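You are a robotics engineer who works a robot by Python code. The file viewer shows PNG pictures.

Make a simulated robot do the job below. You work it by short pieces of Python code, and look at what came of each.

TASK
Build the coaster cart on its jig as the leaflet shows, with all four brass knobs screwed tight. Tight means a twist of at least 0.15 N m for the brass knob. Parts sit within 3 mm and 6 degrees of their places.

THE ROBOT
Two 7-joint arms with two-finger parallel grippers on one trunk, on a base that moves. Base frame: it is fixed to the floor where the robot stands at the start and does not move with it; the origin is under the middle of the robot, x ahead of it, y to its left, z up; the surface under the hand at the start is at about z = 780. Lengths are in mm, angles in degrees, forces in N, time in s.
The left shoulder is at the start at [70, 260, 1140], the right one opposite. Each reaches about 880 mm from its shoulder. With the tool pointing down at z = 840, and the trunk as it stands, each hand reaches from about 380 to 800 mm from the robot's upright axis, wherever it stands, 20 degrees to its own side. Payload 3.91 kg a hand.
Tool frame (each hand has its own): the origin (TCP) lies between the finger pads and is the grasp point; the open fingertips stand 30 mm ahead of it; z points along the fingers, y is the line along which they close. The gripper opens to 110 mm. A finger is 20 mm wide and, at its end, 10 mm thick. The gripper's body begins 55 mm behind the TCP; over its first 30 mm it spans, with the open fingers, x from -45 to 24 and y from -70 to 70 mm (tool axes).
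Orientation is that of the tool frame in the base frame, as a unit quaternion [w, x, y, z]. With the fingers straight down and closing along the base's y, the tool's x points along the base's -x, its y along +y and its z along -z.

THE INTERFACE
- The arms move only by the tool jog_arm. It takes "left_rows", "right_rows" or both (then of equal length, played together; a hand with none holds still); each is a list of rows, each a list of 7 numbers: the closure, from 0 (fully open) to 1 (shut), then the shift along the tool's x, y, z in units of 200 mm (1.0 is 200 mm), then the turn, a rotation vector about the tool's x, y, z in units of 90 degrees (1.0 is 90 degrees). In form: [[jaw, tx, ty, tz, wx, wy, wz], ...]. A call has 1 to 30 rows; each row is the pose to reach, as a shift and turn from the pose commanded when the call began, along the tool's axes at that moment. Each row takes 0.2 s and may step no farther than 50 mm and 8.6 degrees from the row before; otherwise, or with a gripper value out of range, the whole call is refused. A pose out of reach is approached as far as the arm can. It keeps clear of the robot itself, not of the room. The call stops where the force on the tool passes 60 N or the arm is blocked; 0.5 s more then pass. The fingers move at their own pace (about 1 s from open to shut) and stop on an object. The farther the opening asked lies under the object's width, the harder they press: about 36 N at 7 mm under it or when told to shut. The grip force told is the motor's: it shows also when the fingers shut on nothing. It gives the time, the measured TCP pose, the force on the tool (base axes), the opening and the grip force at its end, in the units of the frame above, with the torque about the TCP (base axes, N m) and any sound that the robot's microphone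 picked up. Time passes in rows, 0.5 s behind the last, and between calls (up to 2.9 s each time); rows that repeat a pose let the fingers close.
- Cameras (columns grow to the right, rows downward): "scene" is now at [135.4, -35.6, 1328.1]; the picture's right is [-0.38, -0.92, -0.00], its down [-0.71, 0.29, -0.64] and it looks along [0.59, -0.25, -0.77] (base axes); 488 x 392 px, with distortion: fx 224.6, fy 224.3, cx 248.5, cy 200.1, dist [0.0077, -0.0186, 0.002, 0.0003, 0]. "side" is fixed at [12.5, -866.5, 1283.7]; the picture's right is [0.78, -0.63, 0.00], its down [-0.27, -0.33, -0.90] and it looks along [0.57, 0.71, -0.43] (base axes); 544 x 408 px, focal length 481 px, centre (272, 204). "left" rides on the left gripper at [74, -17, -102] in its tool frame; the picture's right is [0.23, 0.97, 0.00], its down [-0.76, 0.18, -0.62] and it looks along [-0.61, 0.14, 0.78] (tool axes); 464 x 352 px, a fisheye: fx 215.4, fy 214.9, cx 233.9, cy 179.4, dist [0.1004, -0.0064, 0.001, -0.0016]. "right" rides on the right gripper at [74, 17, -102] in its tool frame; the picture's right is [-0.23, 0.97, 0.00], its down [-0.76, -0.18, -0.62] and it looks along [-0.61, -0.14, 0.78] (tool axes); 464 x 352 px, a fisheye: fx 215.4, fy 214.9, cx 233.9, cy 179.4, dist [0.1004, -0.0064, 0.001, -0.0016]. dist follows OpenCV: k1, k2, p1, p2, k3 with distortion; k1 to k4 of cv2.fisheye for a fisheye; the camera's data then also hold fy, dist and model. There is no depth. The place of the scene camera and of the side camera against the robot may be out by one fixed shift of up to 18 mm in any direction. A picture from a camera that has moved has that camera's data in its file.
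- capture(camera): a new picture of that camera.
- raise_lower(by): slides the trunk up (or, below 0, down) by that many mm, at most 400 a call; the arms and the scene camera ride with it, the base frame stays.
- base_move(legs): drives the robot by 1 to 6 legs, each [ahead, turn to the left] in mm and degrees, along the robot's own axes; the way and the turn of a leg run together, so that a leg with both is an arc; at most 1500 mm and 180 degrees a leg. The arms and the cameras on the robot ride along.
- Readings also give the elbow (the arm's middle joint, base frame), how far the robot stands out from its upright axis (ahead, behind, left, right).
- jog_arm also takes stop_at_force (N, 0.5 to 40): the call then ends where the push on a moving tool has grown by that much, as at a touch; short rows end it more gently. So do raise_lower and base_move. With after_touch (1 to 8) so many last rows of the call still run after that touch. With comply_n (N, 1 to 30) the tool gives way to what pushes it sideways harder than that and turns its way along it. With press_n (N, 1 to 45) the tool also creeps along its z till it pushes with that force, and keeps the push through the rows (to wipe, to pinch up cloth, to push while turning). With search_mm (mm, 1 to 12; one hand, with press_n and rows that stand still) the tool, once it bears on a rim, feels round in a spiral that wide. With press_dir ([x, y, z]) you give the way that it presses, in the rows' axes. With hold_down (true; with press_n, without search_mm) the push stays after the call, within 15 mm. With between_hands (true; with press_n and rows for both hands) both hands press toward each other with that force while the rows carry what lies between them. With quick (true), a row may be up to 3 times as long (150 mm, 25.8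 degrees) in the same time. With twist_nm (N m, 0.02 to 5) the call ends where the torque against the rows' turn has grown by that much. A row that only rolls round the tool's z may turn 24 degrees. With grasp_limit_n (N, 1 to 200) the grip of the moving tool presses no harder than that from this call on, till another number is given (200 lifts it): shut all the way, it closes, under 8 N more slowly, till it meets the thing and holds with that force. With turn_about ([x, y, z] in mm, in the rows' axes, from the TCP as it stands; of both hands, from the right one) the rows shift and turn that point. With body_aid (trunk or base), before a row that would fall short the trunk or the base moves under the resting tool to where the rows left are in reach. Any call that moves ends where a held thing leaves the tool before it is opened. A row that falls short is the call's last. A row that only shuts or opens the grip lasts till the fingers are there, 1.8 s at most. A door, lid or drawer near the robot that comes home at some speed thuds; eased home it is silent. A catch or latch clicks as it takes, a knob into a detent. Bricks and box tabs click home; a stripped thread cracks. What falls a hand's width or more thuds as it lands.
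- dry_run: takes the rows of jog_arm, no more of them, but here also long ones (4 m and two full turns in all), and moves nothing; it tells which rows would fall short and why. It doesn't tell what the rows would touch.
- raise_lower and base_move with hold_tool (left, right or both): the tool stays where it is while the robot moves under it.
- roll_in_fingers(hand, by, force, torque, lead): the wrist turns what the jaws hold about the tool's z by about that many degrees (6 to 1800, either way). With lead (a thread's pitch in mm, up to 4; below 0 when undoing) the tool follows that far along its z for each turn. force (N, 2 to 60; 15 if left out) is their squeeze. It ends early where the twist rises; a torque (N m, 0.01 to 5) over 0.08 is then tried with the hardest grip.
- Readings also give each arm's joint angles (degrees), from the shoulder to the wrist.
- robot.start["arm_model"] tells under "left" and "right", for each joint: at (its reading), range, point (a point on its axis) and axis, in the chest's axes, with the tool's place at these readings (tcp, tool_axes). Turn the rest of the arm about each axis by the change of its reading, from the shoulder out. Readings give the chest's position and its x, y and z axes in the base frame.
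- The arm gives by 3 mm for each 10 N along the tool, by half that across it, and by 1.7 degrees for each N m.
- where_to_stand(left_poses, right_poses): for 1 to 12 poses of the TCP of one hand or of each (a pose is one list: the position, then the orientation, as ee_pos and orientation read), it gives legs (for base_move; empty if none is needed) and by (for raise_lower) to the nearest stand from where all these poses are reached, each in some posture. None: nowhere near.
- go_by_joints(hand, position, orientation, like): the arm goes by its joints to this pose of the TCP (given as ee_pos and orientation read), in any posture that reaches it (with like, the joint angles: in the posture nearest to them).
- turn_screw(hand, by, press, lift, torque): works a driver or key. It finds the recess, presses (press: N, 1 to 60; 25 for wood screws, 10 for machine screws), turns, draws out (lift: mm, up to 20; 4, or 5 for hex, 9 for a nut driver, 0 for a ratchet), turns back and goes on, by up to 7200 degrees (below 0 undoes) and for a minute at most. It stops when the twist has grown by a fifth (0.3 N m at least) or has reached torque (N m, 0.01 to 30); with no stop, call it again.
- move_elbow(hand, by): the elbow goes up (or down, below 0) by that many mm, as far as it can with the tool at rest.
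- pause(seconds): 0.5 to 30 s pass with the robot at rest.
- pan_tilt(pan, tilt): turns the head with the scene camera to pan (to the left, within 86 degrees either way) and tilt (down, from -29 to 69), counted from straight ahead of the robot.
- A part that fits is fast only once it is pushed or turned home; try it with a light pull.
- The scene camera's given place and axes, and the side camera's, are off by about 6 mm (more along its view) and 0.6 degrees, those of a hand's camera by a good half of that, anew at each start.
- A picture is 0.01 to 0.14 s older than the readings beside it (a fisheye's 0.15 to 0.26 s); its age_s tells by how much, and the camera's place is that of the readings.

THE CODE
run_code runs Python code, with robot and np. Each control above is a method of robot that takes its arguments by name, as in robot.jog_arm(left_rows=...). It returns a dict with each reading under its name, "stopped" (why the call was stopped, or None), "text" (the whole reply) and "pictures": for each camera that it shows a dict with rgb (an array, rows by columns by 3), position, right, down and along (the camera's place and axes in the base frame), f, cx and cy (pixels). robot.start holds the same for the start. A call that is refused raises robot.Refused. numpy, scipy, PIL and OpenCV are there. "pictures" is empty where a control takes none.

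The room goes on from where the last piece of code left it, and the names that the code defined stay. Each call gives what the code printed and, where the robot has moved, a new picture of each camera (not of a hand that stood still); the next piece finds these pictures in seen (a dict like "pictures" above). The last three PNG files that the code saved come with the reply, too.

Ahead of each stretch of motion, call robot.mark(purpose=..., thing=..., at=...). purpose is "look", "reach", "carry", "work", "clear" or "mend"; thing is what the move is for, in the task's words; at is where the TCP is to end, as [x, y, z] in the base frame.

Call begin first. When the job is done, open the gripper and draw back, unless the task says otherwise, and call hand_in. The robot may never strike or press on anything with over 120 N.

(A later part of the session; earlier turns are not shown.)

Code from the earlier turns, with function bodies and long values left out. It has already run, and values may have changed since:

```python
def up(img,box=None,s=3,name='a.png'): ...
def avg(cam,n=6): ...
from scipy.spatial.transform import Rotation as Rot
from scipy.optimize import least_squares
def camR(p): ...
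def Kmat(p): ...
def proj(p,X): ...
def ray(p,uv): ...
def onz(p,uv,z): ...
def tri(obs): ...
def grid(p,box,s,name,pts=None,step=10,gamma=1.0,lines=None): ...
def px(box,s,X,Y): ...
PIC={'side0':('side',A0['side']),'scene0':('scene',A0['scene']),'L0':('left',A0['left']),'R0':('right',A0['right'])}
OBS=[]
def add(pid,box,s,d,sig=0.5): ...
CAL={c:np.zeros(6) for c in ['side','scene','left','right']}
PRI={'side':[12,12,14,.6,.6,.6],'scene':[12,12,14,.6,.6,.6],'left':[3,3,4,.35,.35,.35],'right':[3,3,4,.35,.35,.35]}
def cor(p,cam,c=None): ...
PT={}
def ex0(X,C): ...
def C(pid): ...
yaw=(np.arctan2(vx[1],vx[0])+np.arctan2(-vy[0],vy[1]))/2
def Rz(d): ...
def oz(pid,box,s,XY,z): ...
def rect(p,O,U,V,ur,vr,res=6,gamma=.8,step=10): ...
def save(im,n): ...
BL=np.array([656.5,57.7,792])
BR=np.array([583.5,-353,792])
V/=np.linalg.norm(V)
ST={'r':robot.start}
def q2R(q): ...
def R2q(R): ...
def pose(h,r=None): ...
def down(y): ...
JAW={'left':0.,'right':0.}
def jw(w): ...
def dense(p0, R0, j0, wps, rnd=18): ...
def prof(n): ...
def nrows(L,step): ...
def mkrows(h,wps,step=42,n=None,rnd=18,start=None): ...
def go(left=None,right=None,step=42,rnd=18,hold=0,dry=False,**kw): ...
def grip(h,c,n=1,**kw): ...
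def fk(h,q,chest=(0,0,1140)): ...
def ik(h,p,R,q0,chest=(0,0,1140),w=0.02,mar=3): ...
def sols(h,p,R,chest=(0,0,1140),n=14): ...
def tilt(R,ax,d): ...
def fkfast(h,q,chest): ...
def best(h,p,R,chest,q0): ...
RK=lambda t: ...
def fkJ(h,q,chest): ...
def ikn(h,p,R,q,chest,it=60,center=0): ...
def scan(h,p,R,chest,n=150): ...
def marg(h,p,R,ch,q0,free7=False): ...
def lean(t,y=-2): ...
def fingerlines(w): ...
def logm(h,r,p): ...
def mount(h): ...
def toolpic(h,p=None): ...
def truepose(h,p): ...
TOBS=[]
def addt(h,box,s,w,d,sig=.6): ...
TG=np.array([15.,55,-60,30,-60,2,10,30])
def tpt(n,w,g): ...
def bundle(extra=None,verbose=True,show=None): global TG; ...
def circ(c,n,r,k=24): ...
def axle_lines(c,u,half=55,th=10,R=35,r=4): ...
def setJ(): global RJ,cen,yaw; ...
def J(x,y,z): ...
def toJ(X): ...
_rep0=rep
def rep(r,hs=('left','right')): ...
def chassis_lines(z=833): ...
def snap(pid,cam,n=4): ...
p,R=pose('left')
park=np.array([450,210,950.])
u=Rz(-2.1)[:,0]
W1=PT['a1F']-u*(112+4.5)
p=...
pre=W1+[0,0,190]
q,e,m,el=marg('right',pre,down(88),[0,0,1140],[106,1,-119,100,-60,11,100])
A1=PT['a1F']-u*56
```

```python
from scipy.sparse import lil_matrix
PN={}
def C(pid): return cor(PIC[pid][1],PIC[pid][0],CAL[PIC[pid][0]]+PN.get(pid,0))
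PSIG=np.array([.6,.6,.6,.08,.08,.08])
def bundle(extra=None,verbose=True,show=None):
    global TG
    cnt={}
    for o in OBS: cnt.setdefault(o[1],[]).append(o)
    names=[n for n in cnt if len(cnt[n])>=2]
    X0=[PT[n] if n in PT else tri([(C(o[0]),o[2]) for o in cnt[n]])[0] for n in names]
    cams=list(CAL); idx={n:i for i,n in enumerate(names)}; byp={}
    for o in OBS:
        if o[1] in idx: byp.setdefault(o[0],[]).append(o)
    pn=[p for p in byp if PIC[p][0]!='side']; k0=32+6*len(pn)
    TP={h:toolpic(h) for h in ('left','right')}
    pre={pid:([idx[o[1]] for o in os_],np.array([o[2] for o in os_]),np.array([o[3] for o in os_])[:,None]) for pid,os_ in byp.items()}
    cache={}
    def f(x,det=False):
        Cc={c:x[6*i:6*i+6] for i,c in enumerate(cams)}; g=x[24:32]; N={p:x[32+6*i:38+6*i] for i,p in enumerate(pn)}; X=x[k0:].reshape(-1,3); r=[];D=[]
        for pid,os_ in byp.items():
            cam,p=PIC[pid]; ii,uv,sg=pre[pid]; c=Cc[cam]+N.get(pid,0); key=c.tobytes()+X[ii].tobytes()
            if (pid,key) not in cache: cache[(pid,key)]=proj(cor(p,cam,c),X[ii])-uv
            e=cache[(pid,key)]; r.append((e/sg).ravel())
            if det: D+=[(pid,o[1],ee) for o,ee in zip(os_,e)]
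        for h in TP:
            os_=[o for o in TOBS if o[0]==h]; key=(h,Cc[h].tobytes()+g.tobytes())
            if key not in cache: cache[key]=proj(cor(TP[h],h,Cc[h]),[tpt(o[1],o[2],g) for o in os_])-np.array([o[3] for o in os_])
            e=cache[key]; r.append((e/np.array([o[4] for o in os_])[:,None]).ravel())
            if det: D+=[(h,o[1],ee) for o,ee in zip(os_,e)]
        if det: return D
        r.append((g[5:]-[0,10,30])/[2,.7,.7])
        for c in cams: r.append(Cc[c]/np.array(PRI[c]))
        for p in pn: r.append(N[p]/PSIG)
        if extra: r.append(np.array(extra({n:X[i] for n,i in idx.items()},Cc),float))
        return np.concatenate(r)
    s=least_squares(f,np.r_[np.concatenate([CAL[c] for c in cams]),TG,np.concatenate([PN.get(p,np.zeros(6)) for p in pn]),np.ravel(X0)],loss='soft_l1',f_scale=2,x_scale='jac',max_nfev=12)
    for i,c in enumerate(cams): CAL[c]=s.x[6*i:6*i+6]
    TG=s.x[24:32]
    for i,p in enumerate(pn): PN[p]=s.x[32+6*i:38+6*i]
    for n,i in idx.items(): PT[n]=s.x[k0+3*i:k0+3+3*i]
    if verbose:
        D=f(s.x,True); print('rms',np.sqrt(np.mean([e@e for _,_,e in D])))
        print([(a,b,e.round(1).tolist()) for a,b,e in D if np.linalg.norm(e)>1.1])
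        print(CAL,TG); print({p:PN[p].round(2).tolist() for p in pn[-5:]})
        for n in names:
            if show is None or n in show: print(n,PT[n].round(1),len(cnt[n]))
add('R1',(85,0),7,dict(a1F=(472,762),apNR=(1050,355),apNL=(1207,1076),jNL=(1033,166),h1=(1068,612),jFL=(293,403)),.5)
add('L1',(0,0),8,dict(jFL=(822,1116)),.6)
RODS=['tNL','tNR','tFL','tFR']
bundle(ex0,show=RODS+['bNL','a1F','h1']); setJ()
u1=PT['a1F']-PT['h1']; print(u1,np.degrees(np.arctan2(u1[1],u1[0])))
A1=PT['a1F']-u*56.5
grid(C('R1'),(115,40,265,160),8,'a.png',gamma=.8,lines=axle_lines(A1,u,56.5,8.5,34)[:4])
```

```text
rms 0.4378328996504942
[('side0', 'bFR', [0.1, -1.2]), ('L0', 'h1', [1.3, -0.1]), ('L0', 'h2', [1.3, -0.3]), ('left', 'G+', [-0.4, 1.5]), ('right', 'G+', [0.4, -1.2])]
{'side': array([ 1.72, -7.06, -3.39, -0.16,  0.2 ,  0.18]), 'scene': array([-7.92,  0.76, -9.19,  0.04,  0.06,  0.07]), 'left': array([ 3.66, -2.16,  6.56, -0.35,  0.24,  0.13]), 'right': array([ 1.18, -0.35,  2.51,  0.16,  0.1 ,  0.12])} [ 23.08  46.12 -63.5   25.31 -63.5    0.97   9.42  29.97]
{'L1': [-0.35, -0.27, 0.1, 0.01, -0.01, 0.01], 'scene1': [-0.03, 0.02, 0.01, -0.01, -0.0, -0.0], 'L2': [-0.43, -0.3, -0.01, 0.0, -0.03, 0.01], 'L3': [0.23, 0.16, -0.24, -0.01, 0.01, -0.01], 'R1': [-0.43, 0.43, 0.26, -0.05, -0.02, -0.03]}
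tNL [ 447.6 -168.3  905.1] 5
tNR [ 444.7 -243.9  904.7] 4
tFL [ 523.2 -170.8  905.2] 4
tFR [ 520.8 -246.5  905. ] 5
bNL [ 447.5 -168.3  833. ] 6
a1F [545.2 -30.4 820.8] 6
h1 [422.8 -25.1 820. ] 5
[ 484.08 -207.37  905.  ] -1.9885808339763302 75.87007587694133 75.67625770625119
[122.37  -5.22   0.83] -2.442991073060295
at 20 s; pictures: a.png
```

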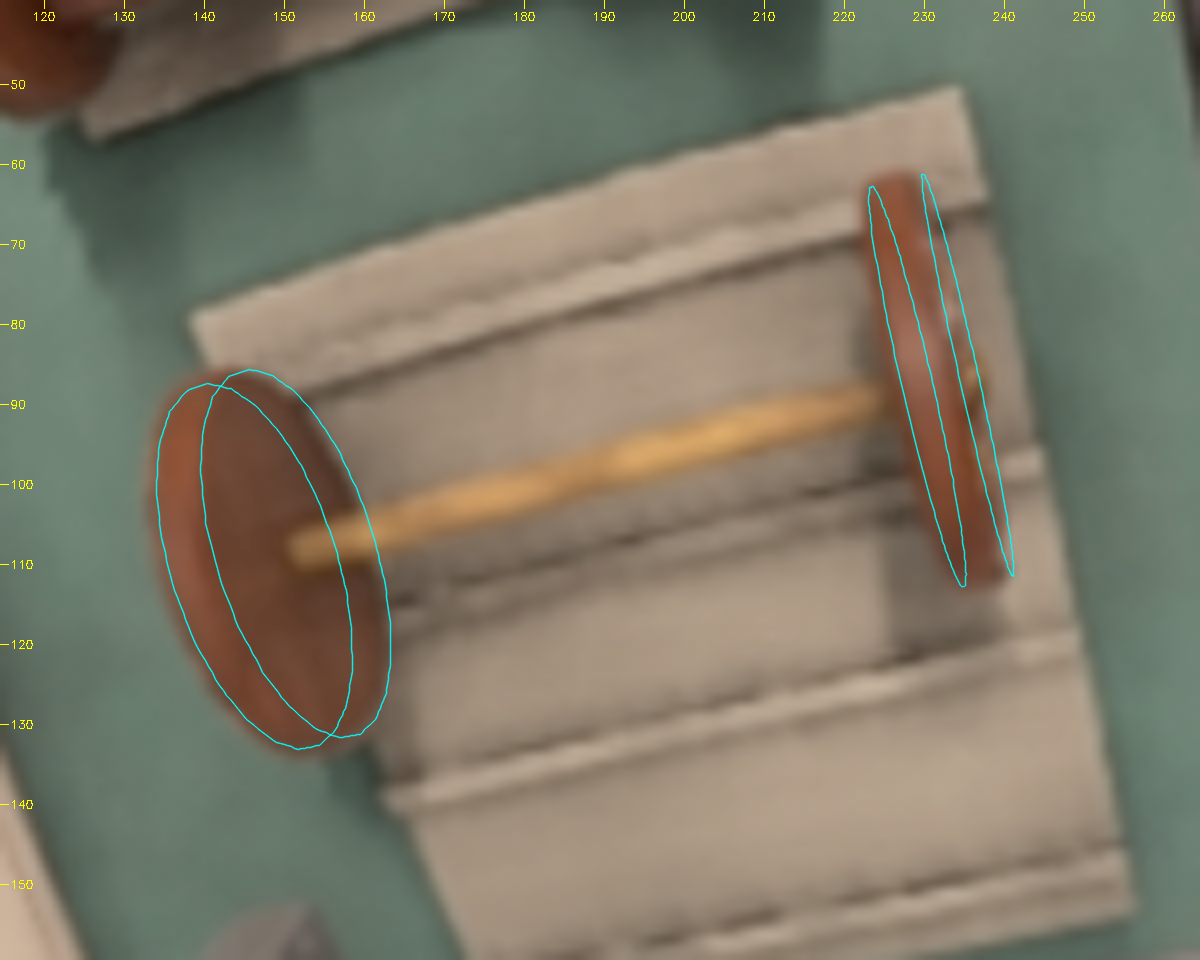

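```python
EST={}
def rpose(h,r=None):
    r=r or ST['r']; return np.array(r[h+'_ee_pos'],float),q2R(r[h+'_orientation'])
def fuse(L,w=None):
    return np.average([a[0] for a in L],0,w),Rot.from_matrix(np.array([a[1] for a in L])).mean(w).as_matrix()
def pose(h,r=None):
    if r is not None: return rpose(h,r)
    return EST[h] if h in EST else rpose(h)
def tp(pid):
    h,p=PIC[pid]; return truepose(h,cor(p,h,PN.get(pid,np.zeros(6))))
def rep(r,hs=('left','right')):
    _rep0(r,hs)
    for h in hs: EST.pop(h,None)
def go(left=None,right=None,step=42,rnd=18,hold=0,dry=False,**kw):
    W={h:w for h,w in (('left',left),('right',right)) if w is not None}
    n=max(len(mkrows(h,w,step,rnd=rnd)) for h,w in W.items())
    a={h+'_rows':mkrows(h,w,step,n,rnd) for h,w in W.items()}
    for k in a: a[k]+=[a[k][-1]]*hold
    if dry: print(n,robot.dry_run(**a)['text']); return
    T={}
    for h in W:
        p0,R0=pose(h); l=np.array(a[h+'_rows'][-1]); T[h]=(p0+R0@l[1:4]*200,R0@Rot.from_rotvec(np.radians(l[4:]*90)).as_matrix())
    r=robot.jog_arm(**a,**kw)
    for h in W: JAW[h]=a[h+'_rows'][-1][0]
    rep(r,list(W))
    for h in W:
        if r['stopped'] is None and np.linalg.norm(T[h][0]-rpose(h)[0])<3 and 'press_n' not in kw: EST[h]=fuse([T[h],rpose(h)],[.6,.4])
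    return r
def grip(h,c,n=1,**kw):
    e=pose(h); r=robot.jog_arm(**{h+'_rows':[[c,0,0,0,0,0,0]]*n},**kw); JAW[h]=c; rep(r,[h]); EST[h]=fuse([e,rpose(h)],[.7,.3]); return r
def seeme(pid):
    h=PIC[pid][0]; EST[h]=fuse([pose(h),tp(pid)],[.4,.6]); return EST[h]
print(rpose('right')[0],tp('R1')[0]); seeme('R1')
u=Rz(-2.2)[:,0]; W1=PT['a1F']-u*116.2; W1[2]=820.3
g=W1+[0,0,42]
robot.mark(purpose='reach',thing='axle with wheels',at=list(g))
go(right=[(g+[0,0,50],down(87.8),jw(34)),(g,)],step=32,rnd=6)
r=grip('right',1.0)
if 5<r['right_gripper_width']<13:
    robot.mark(purpose='carry',thing='axle with wheels',at=list(J(-60.5,-61,870)))
    r=robot.raise_lower(by=130); rep(r)
snap('R2','right')
grid(C('R2'),(20,20,340,240),4,'a.png',gamma=.8)
```

```text
[ 428.8  -25.7 1010.6] [ 427.86  -25.78 1010.57]
t 21.8 stopped: None
right [ 428.24  -25.75 1010.58] x [-0.035, -0.999, -0.001] z [0.0, 0.001, -1.0] F [-0.2, -0.5, -0.5] T [0.04, -0.06, 0.03] w 34.1 g 0.0 q [109.4, -1.0, -119.3, 109.9, -56.2, 9.0, 110.5]
  > right joints allow a turn about the tool's z of: [60.0, -290.0]
t 22.5 stopped: None
right [429.4  -25.35 862.46] x [-0.039, -0.999, 0.002] z [-0.0, -0.002, -1.0] F [0.4, -0.4, 0.0] T [0.0, 0.02, -0.01] w 8.9 g 36.2 q [109.4, -1.0, -119.3, 109.9, -56.2, 9.1, 110.5]
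  > right joints allow a turn about the tool's z of: [60.0, -290.0]
t 24.6 stopped: None
left [ 460.7  169.9 1089.6] x [-0.952, -0.305, 0.004] z [0.09, -0.296, -0.951] F [0.1, 0.8, 0.2] T [0.0, 0.01, 0.01] w 110.1 g 0.1 q [129.8, 29.5, -136.2, 125.4, -34.1, 9.9, -161.4]
right [429.55 -25.21 862.47] x [-0.039, -0.999, 0.003] z [-0.0, -0.003, -1.0] F [-0.4, -0.4, -1.4] T [0.0, 0.03, 0.02] w 8.9 g 36.0 q [109.8, -1.2, -120.1, 109.9, -55.1, 9.2, 110.6]
at 25 s; pictures: scene, right, left, side, a.png
```

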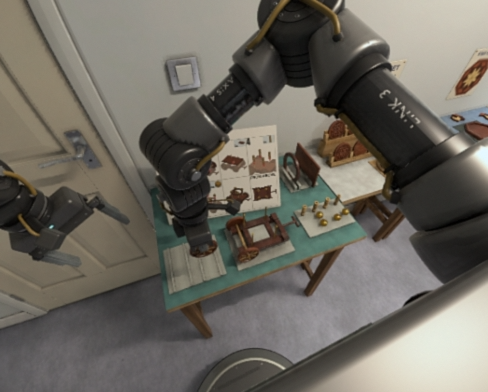

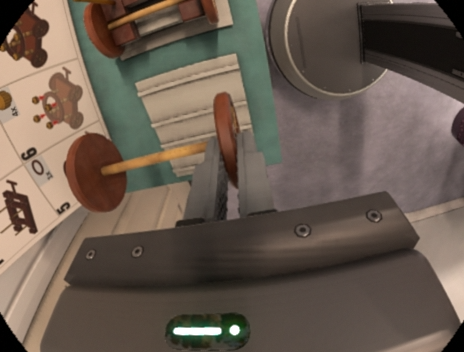

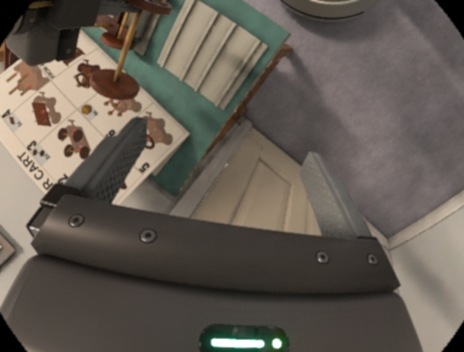

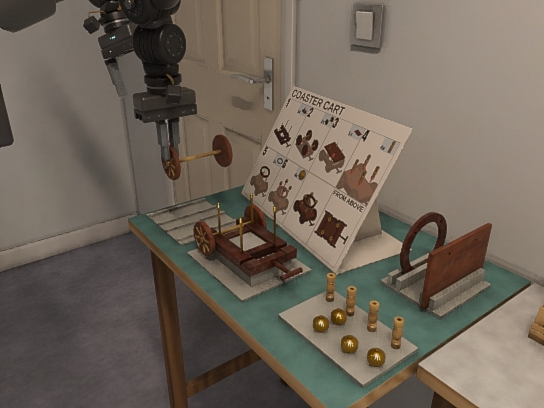

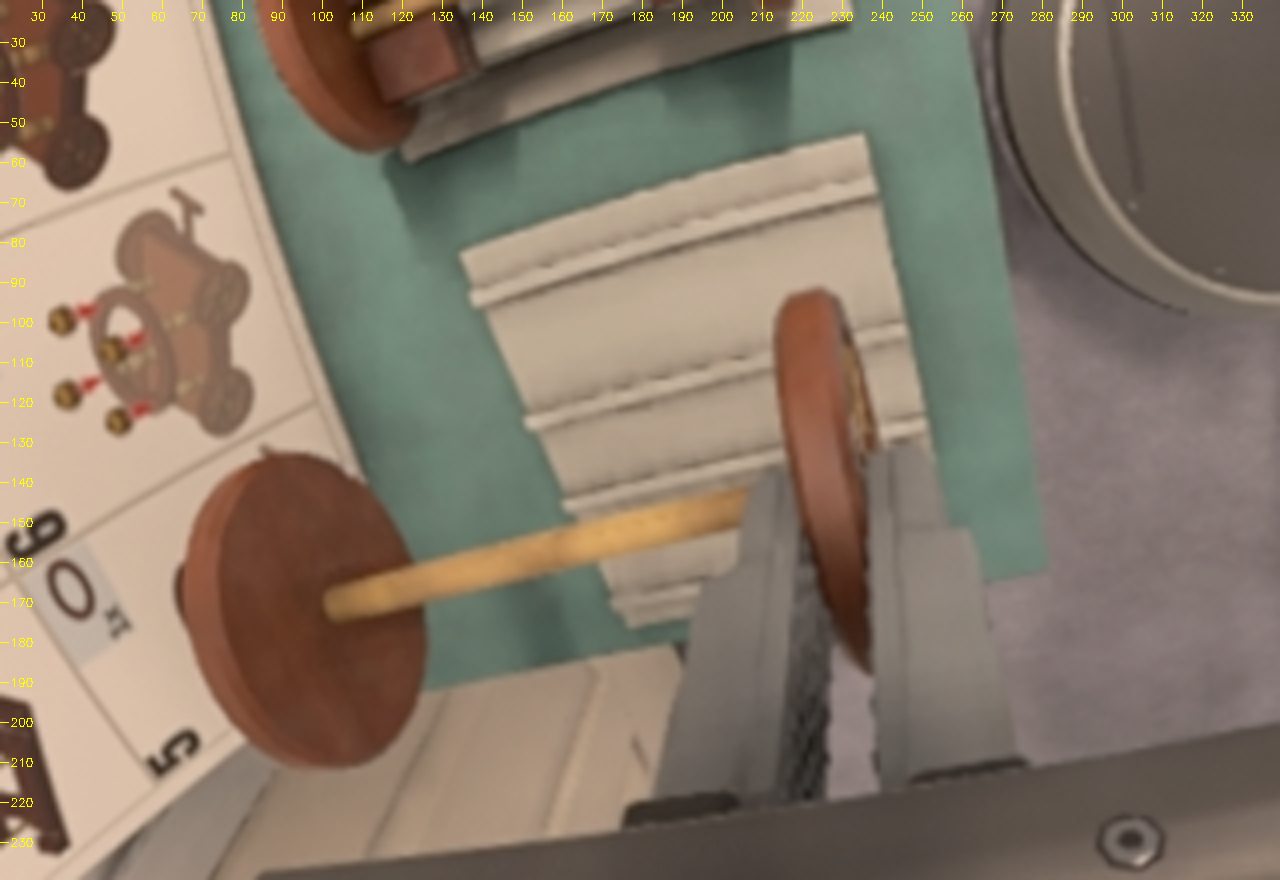

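```python
def rep(r,hs=('left','right')):
    for h in hs: EST.pop(h,None)
    _rep0(r,hs)
print(rpose('right')[0],tp('R2')[0],ST['r']['chest position']); seeme('R2')
TR_=cor(toolpic('right',PIC['R2'][1]),'right')
print('far junction in tool', onz(TR_,px((20,20),4,334,606),42), 'axle near', onz(TR_,px((20,20),4,735,510),42))
def axle_tool(c,u):
    L=[]
    for d in (0,-116.2-4.5):
        for e in (-4.5,4.5): L.append(circ(np.array(c)+np.array(u)*(d+e),u,34))
    return L
grid(TR_,(50,70,280,230),6,'a.png',gamma=.8,lines=axle_tool([0,0,42],[0,1,0]))
```

```text
[430.4 -24.1 992.4] [429.85 -25.92 992.18] [1.0, 1.7, 1271.4]
far junction in tool [[  -0.48 -117.32   42.  ]] axle near [[ -0.53 -22.38  42.  ]]
at 25 s; pictures: a.png
```

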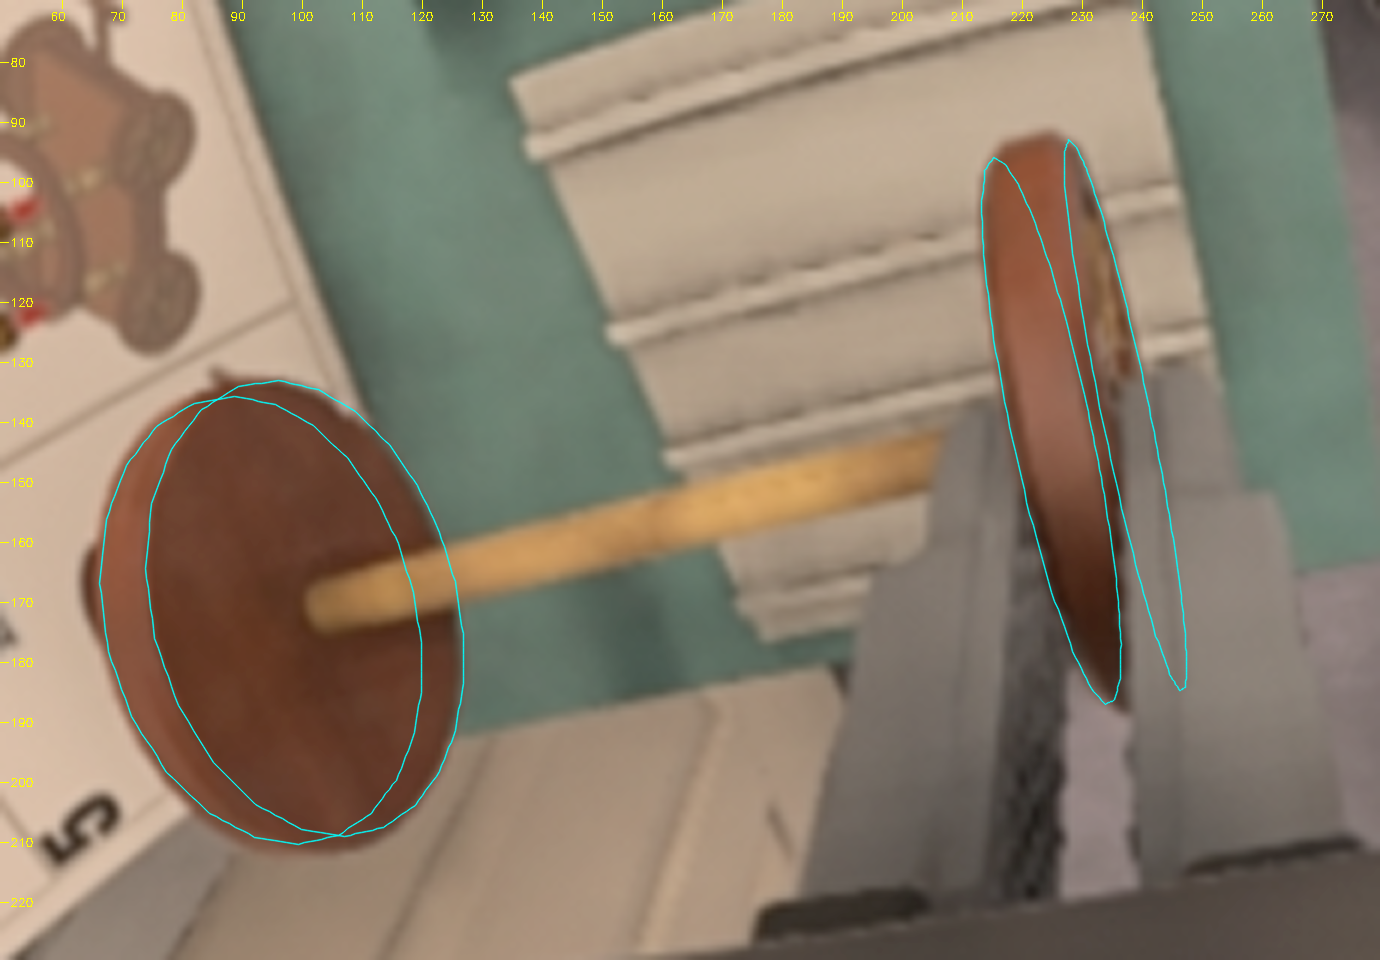

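```python
Rp=down(90+yaw); seat=J(-61,-61.5,828+41.5)
robot.mark(purpose='carry',thing='axle with wheels',at=list(seat))
go(right=[(J(-61,-64,988),Rp),(seat+[0,0,45],)],rnd=12)
snap('R3','right'); seeme('R3'); print(toJ(pose('right')[0]))
grid(C('R3'),(20,20,300,240),5,'a.png',gamma=.7,lines=chassis_lines(833),pts=[PT[k] for k in RODS+['jNR','jFR']])
```

```text
t 27.5 stopped: None
right [ 419.3 -265.3  914. ] x [-0.034, -0.999, -0.001] z [0.004, 0.001, -1.0] F [0.6, -0.1, -0.9] T [-0.01, 0.04, -0.04] w 8.9 g 35.5 q [98.5, 36.7, -125.3, 122.1, -60.4, -9.7, 82.8]
  > right joints allow a turn about the tool's z of: [90.0, -250.0]
[-62.04 -61.52 914.43]
Traceback (most recent call last):
  File "code29", line 6, in <module>
    grid(C('R3'),(20,20,300,240),5,'a.png',gamma=.7,lines=chassis_lines(833),pts=[PT[k] for k in RODS+['jNR','jFR']])
                                                                                  ~~^^^
KeyError: 'jFR'
at 27 s; pictures: scene, right, side
```

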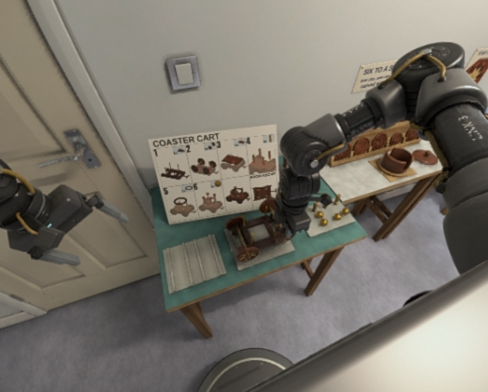

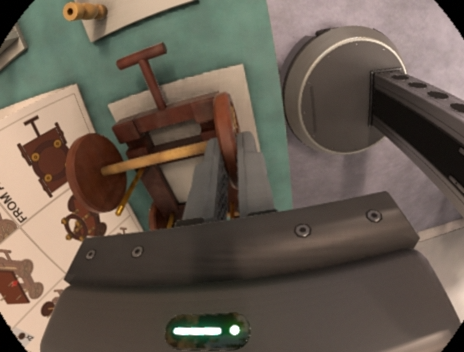

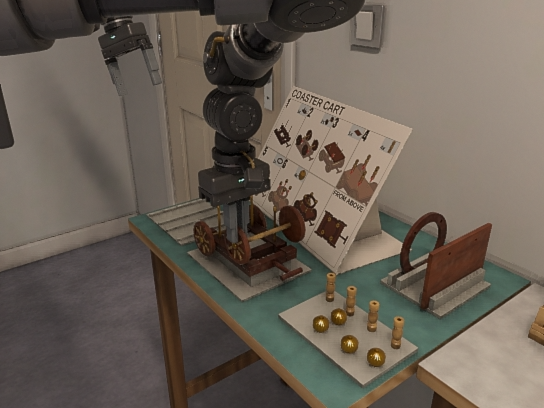

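```python
print(toJ(tp('R3')[0]))
grid(C('R3'),(50,0,270,225),6,'a.png',gamma=.7,lines=chassis_lines(833),pts=[PT[k] for k in RODS+['jNR','p1']])
grid(C('R3'),(50,0,270,225),6,'b.png',gamma=.7)
save(rect(C('R3'),J(0,0,833),-RJ[:,1],RJ[:,0],(-20,110),(-75,75),7,gamma=.7),'c.png')
```

```text
[-62.27 -61.89 914.52]
at 27 s; pictures: a.png, b.png, c.png
```

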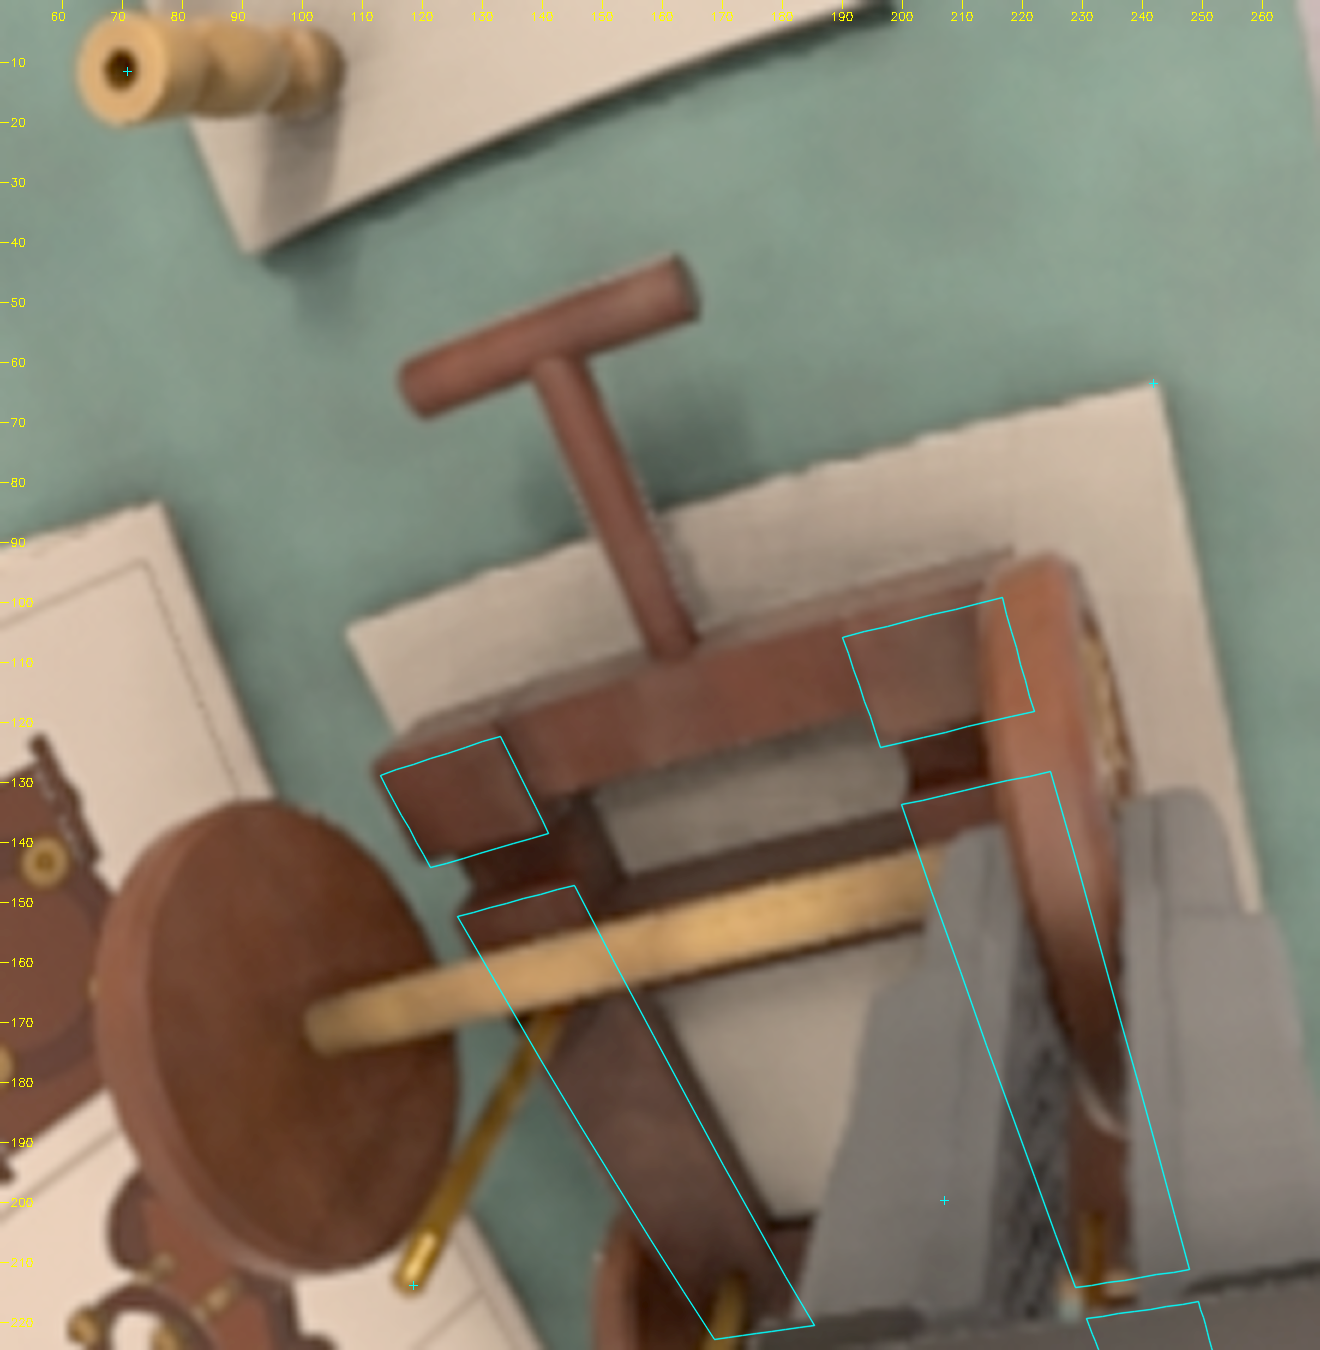

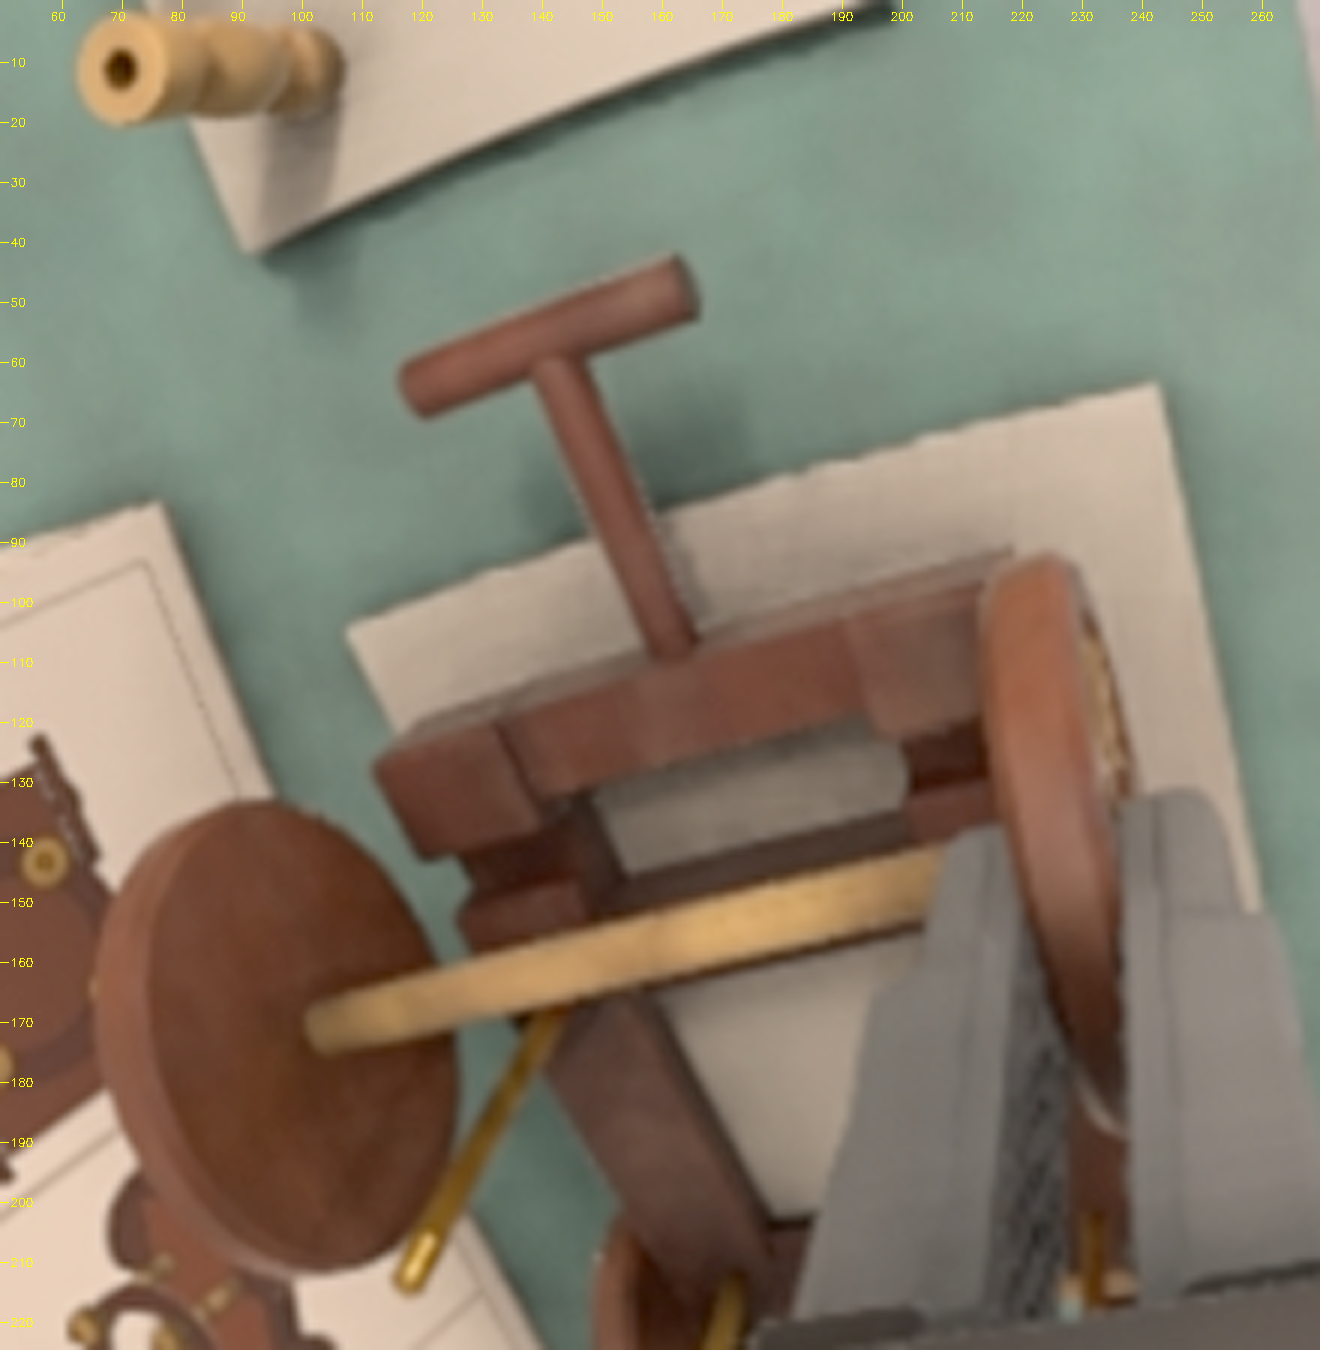

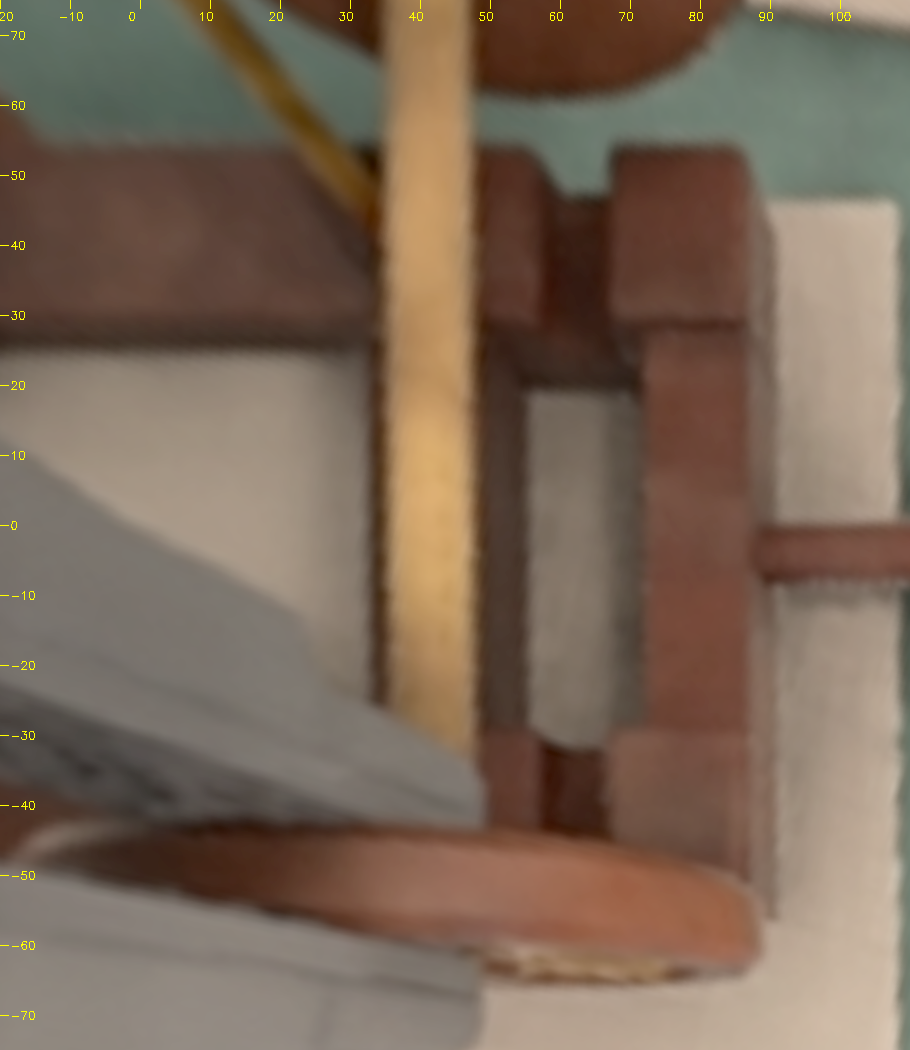

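```python
add('R3',(50,0),6,dict(p1=(121,69),mFL=(249,252),jNR=(1157,383),jFR=(346,629),tFR=(409,1283)),.5)
p,R=pose('right'); d=RJ@[1.3,-0.8,0]
go(right=[(p+d+[0,0,-8],Rp),(p+d+[0,0,-32],)],step=16,rnd=2)
p,R=pose('right')
r=go(right=[(p+[0,0,-17],)],step=4,stop_at_force=4)
snap('R4','right'); snap('side6','side'); print(toJ(tp('R4')[0]))
grid(C('R4'),(50,60,270,225),6,'a.png',gamma=.7)
grid(C('side6'),(180,180,320,300),8,'b.png',gamma=.65,lines=axle_lines(J(0,-61.5,828),RJ[:,0],56,9,35)[:4])
```

```text
t 28.6 stopped: None
right [ 422.2 -267.4  882.2] x [-0.034, -0.999, -0.001] z [0.004, 0.001, -1.0] F [-0.1, -0.5, -0.9] T [0.02, 0.01, -0.03] w 8.9 g 35.7 q [93.9, 36.3, -125.9, 118.5, -58.4, -12.6, 79.8]
  > right joints allow a turn about the tool's z of: [90.0, -250.0]
t 30.4 stopped: stopped in row 6 (right hand): the force on the tool changed by as much as was asked; the commanded pose now lies on the row's line, as far along as the tool got
right [ 421.8 -267.3  871.2] x [-0.034, -0.999, -0.003] z [-0.006, 0.003, -1.0] F [0.2, 1.2, 0.1] T [-0.02, 0.04, -0.01] w 8.9 g 35.1 q [92.2, 36.0, -125.8, 116.8, -57.6, -12.9, 78.4]
  > right joints allow a turn about the tool's z of: [90.0, -250.0]
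  > stopped in row 6 (right hand): the force on the tool changed by as much as was asked; the commanded pose now lies on the row's line, as far along as the tool got
[-61.38 -62.47 870.37]
at 30 s; pictures: scene, right, side, a.png, b.png
```

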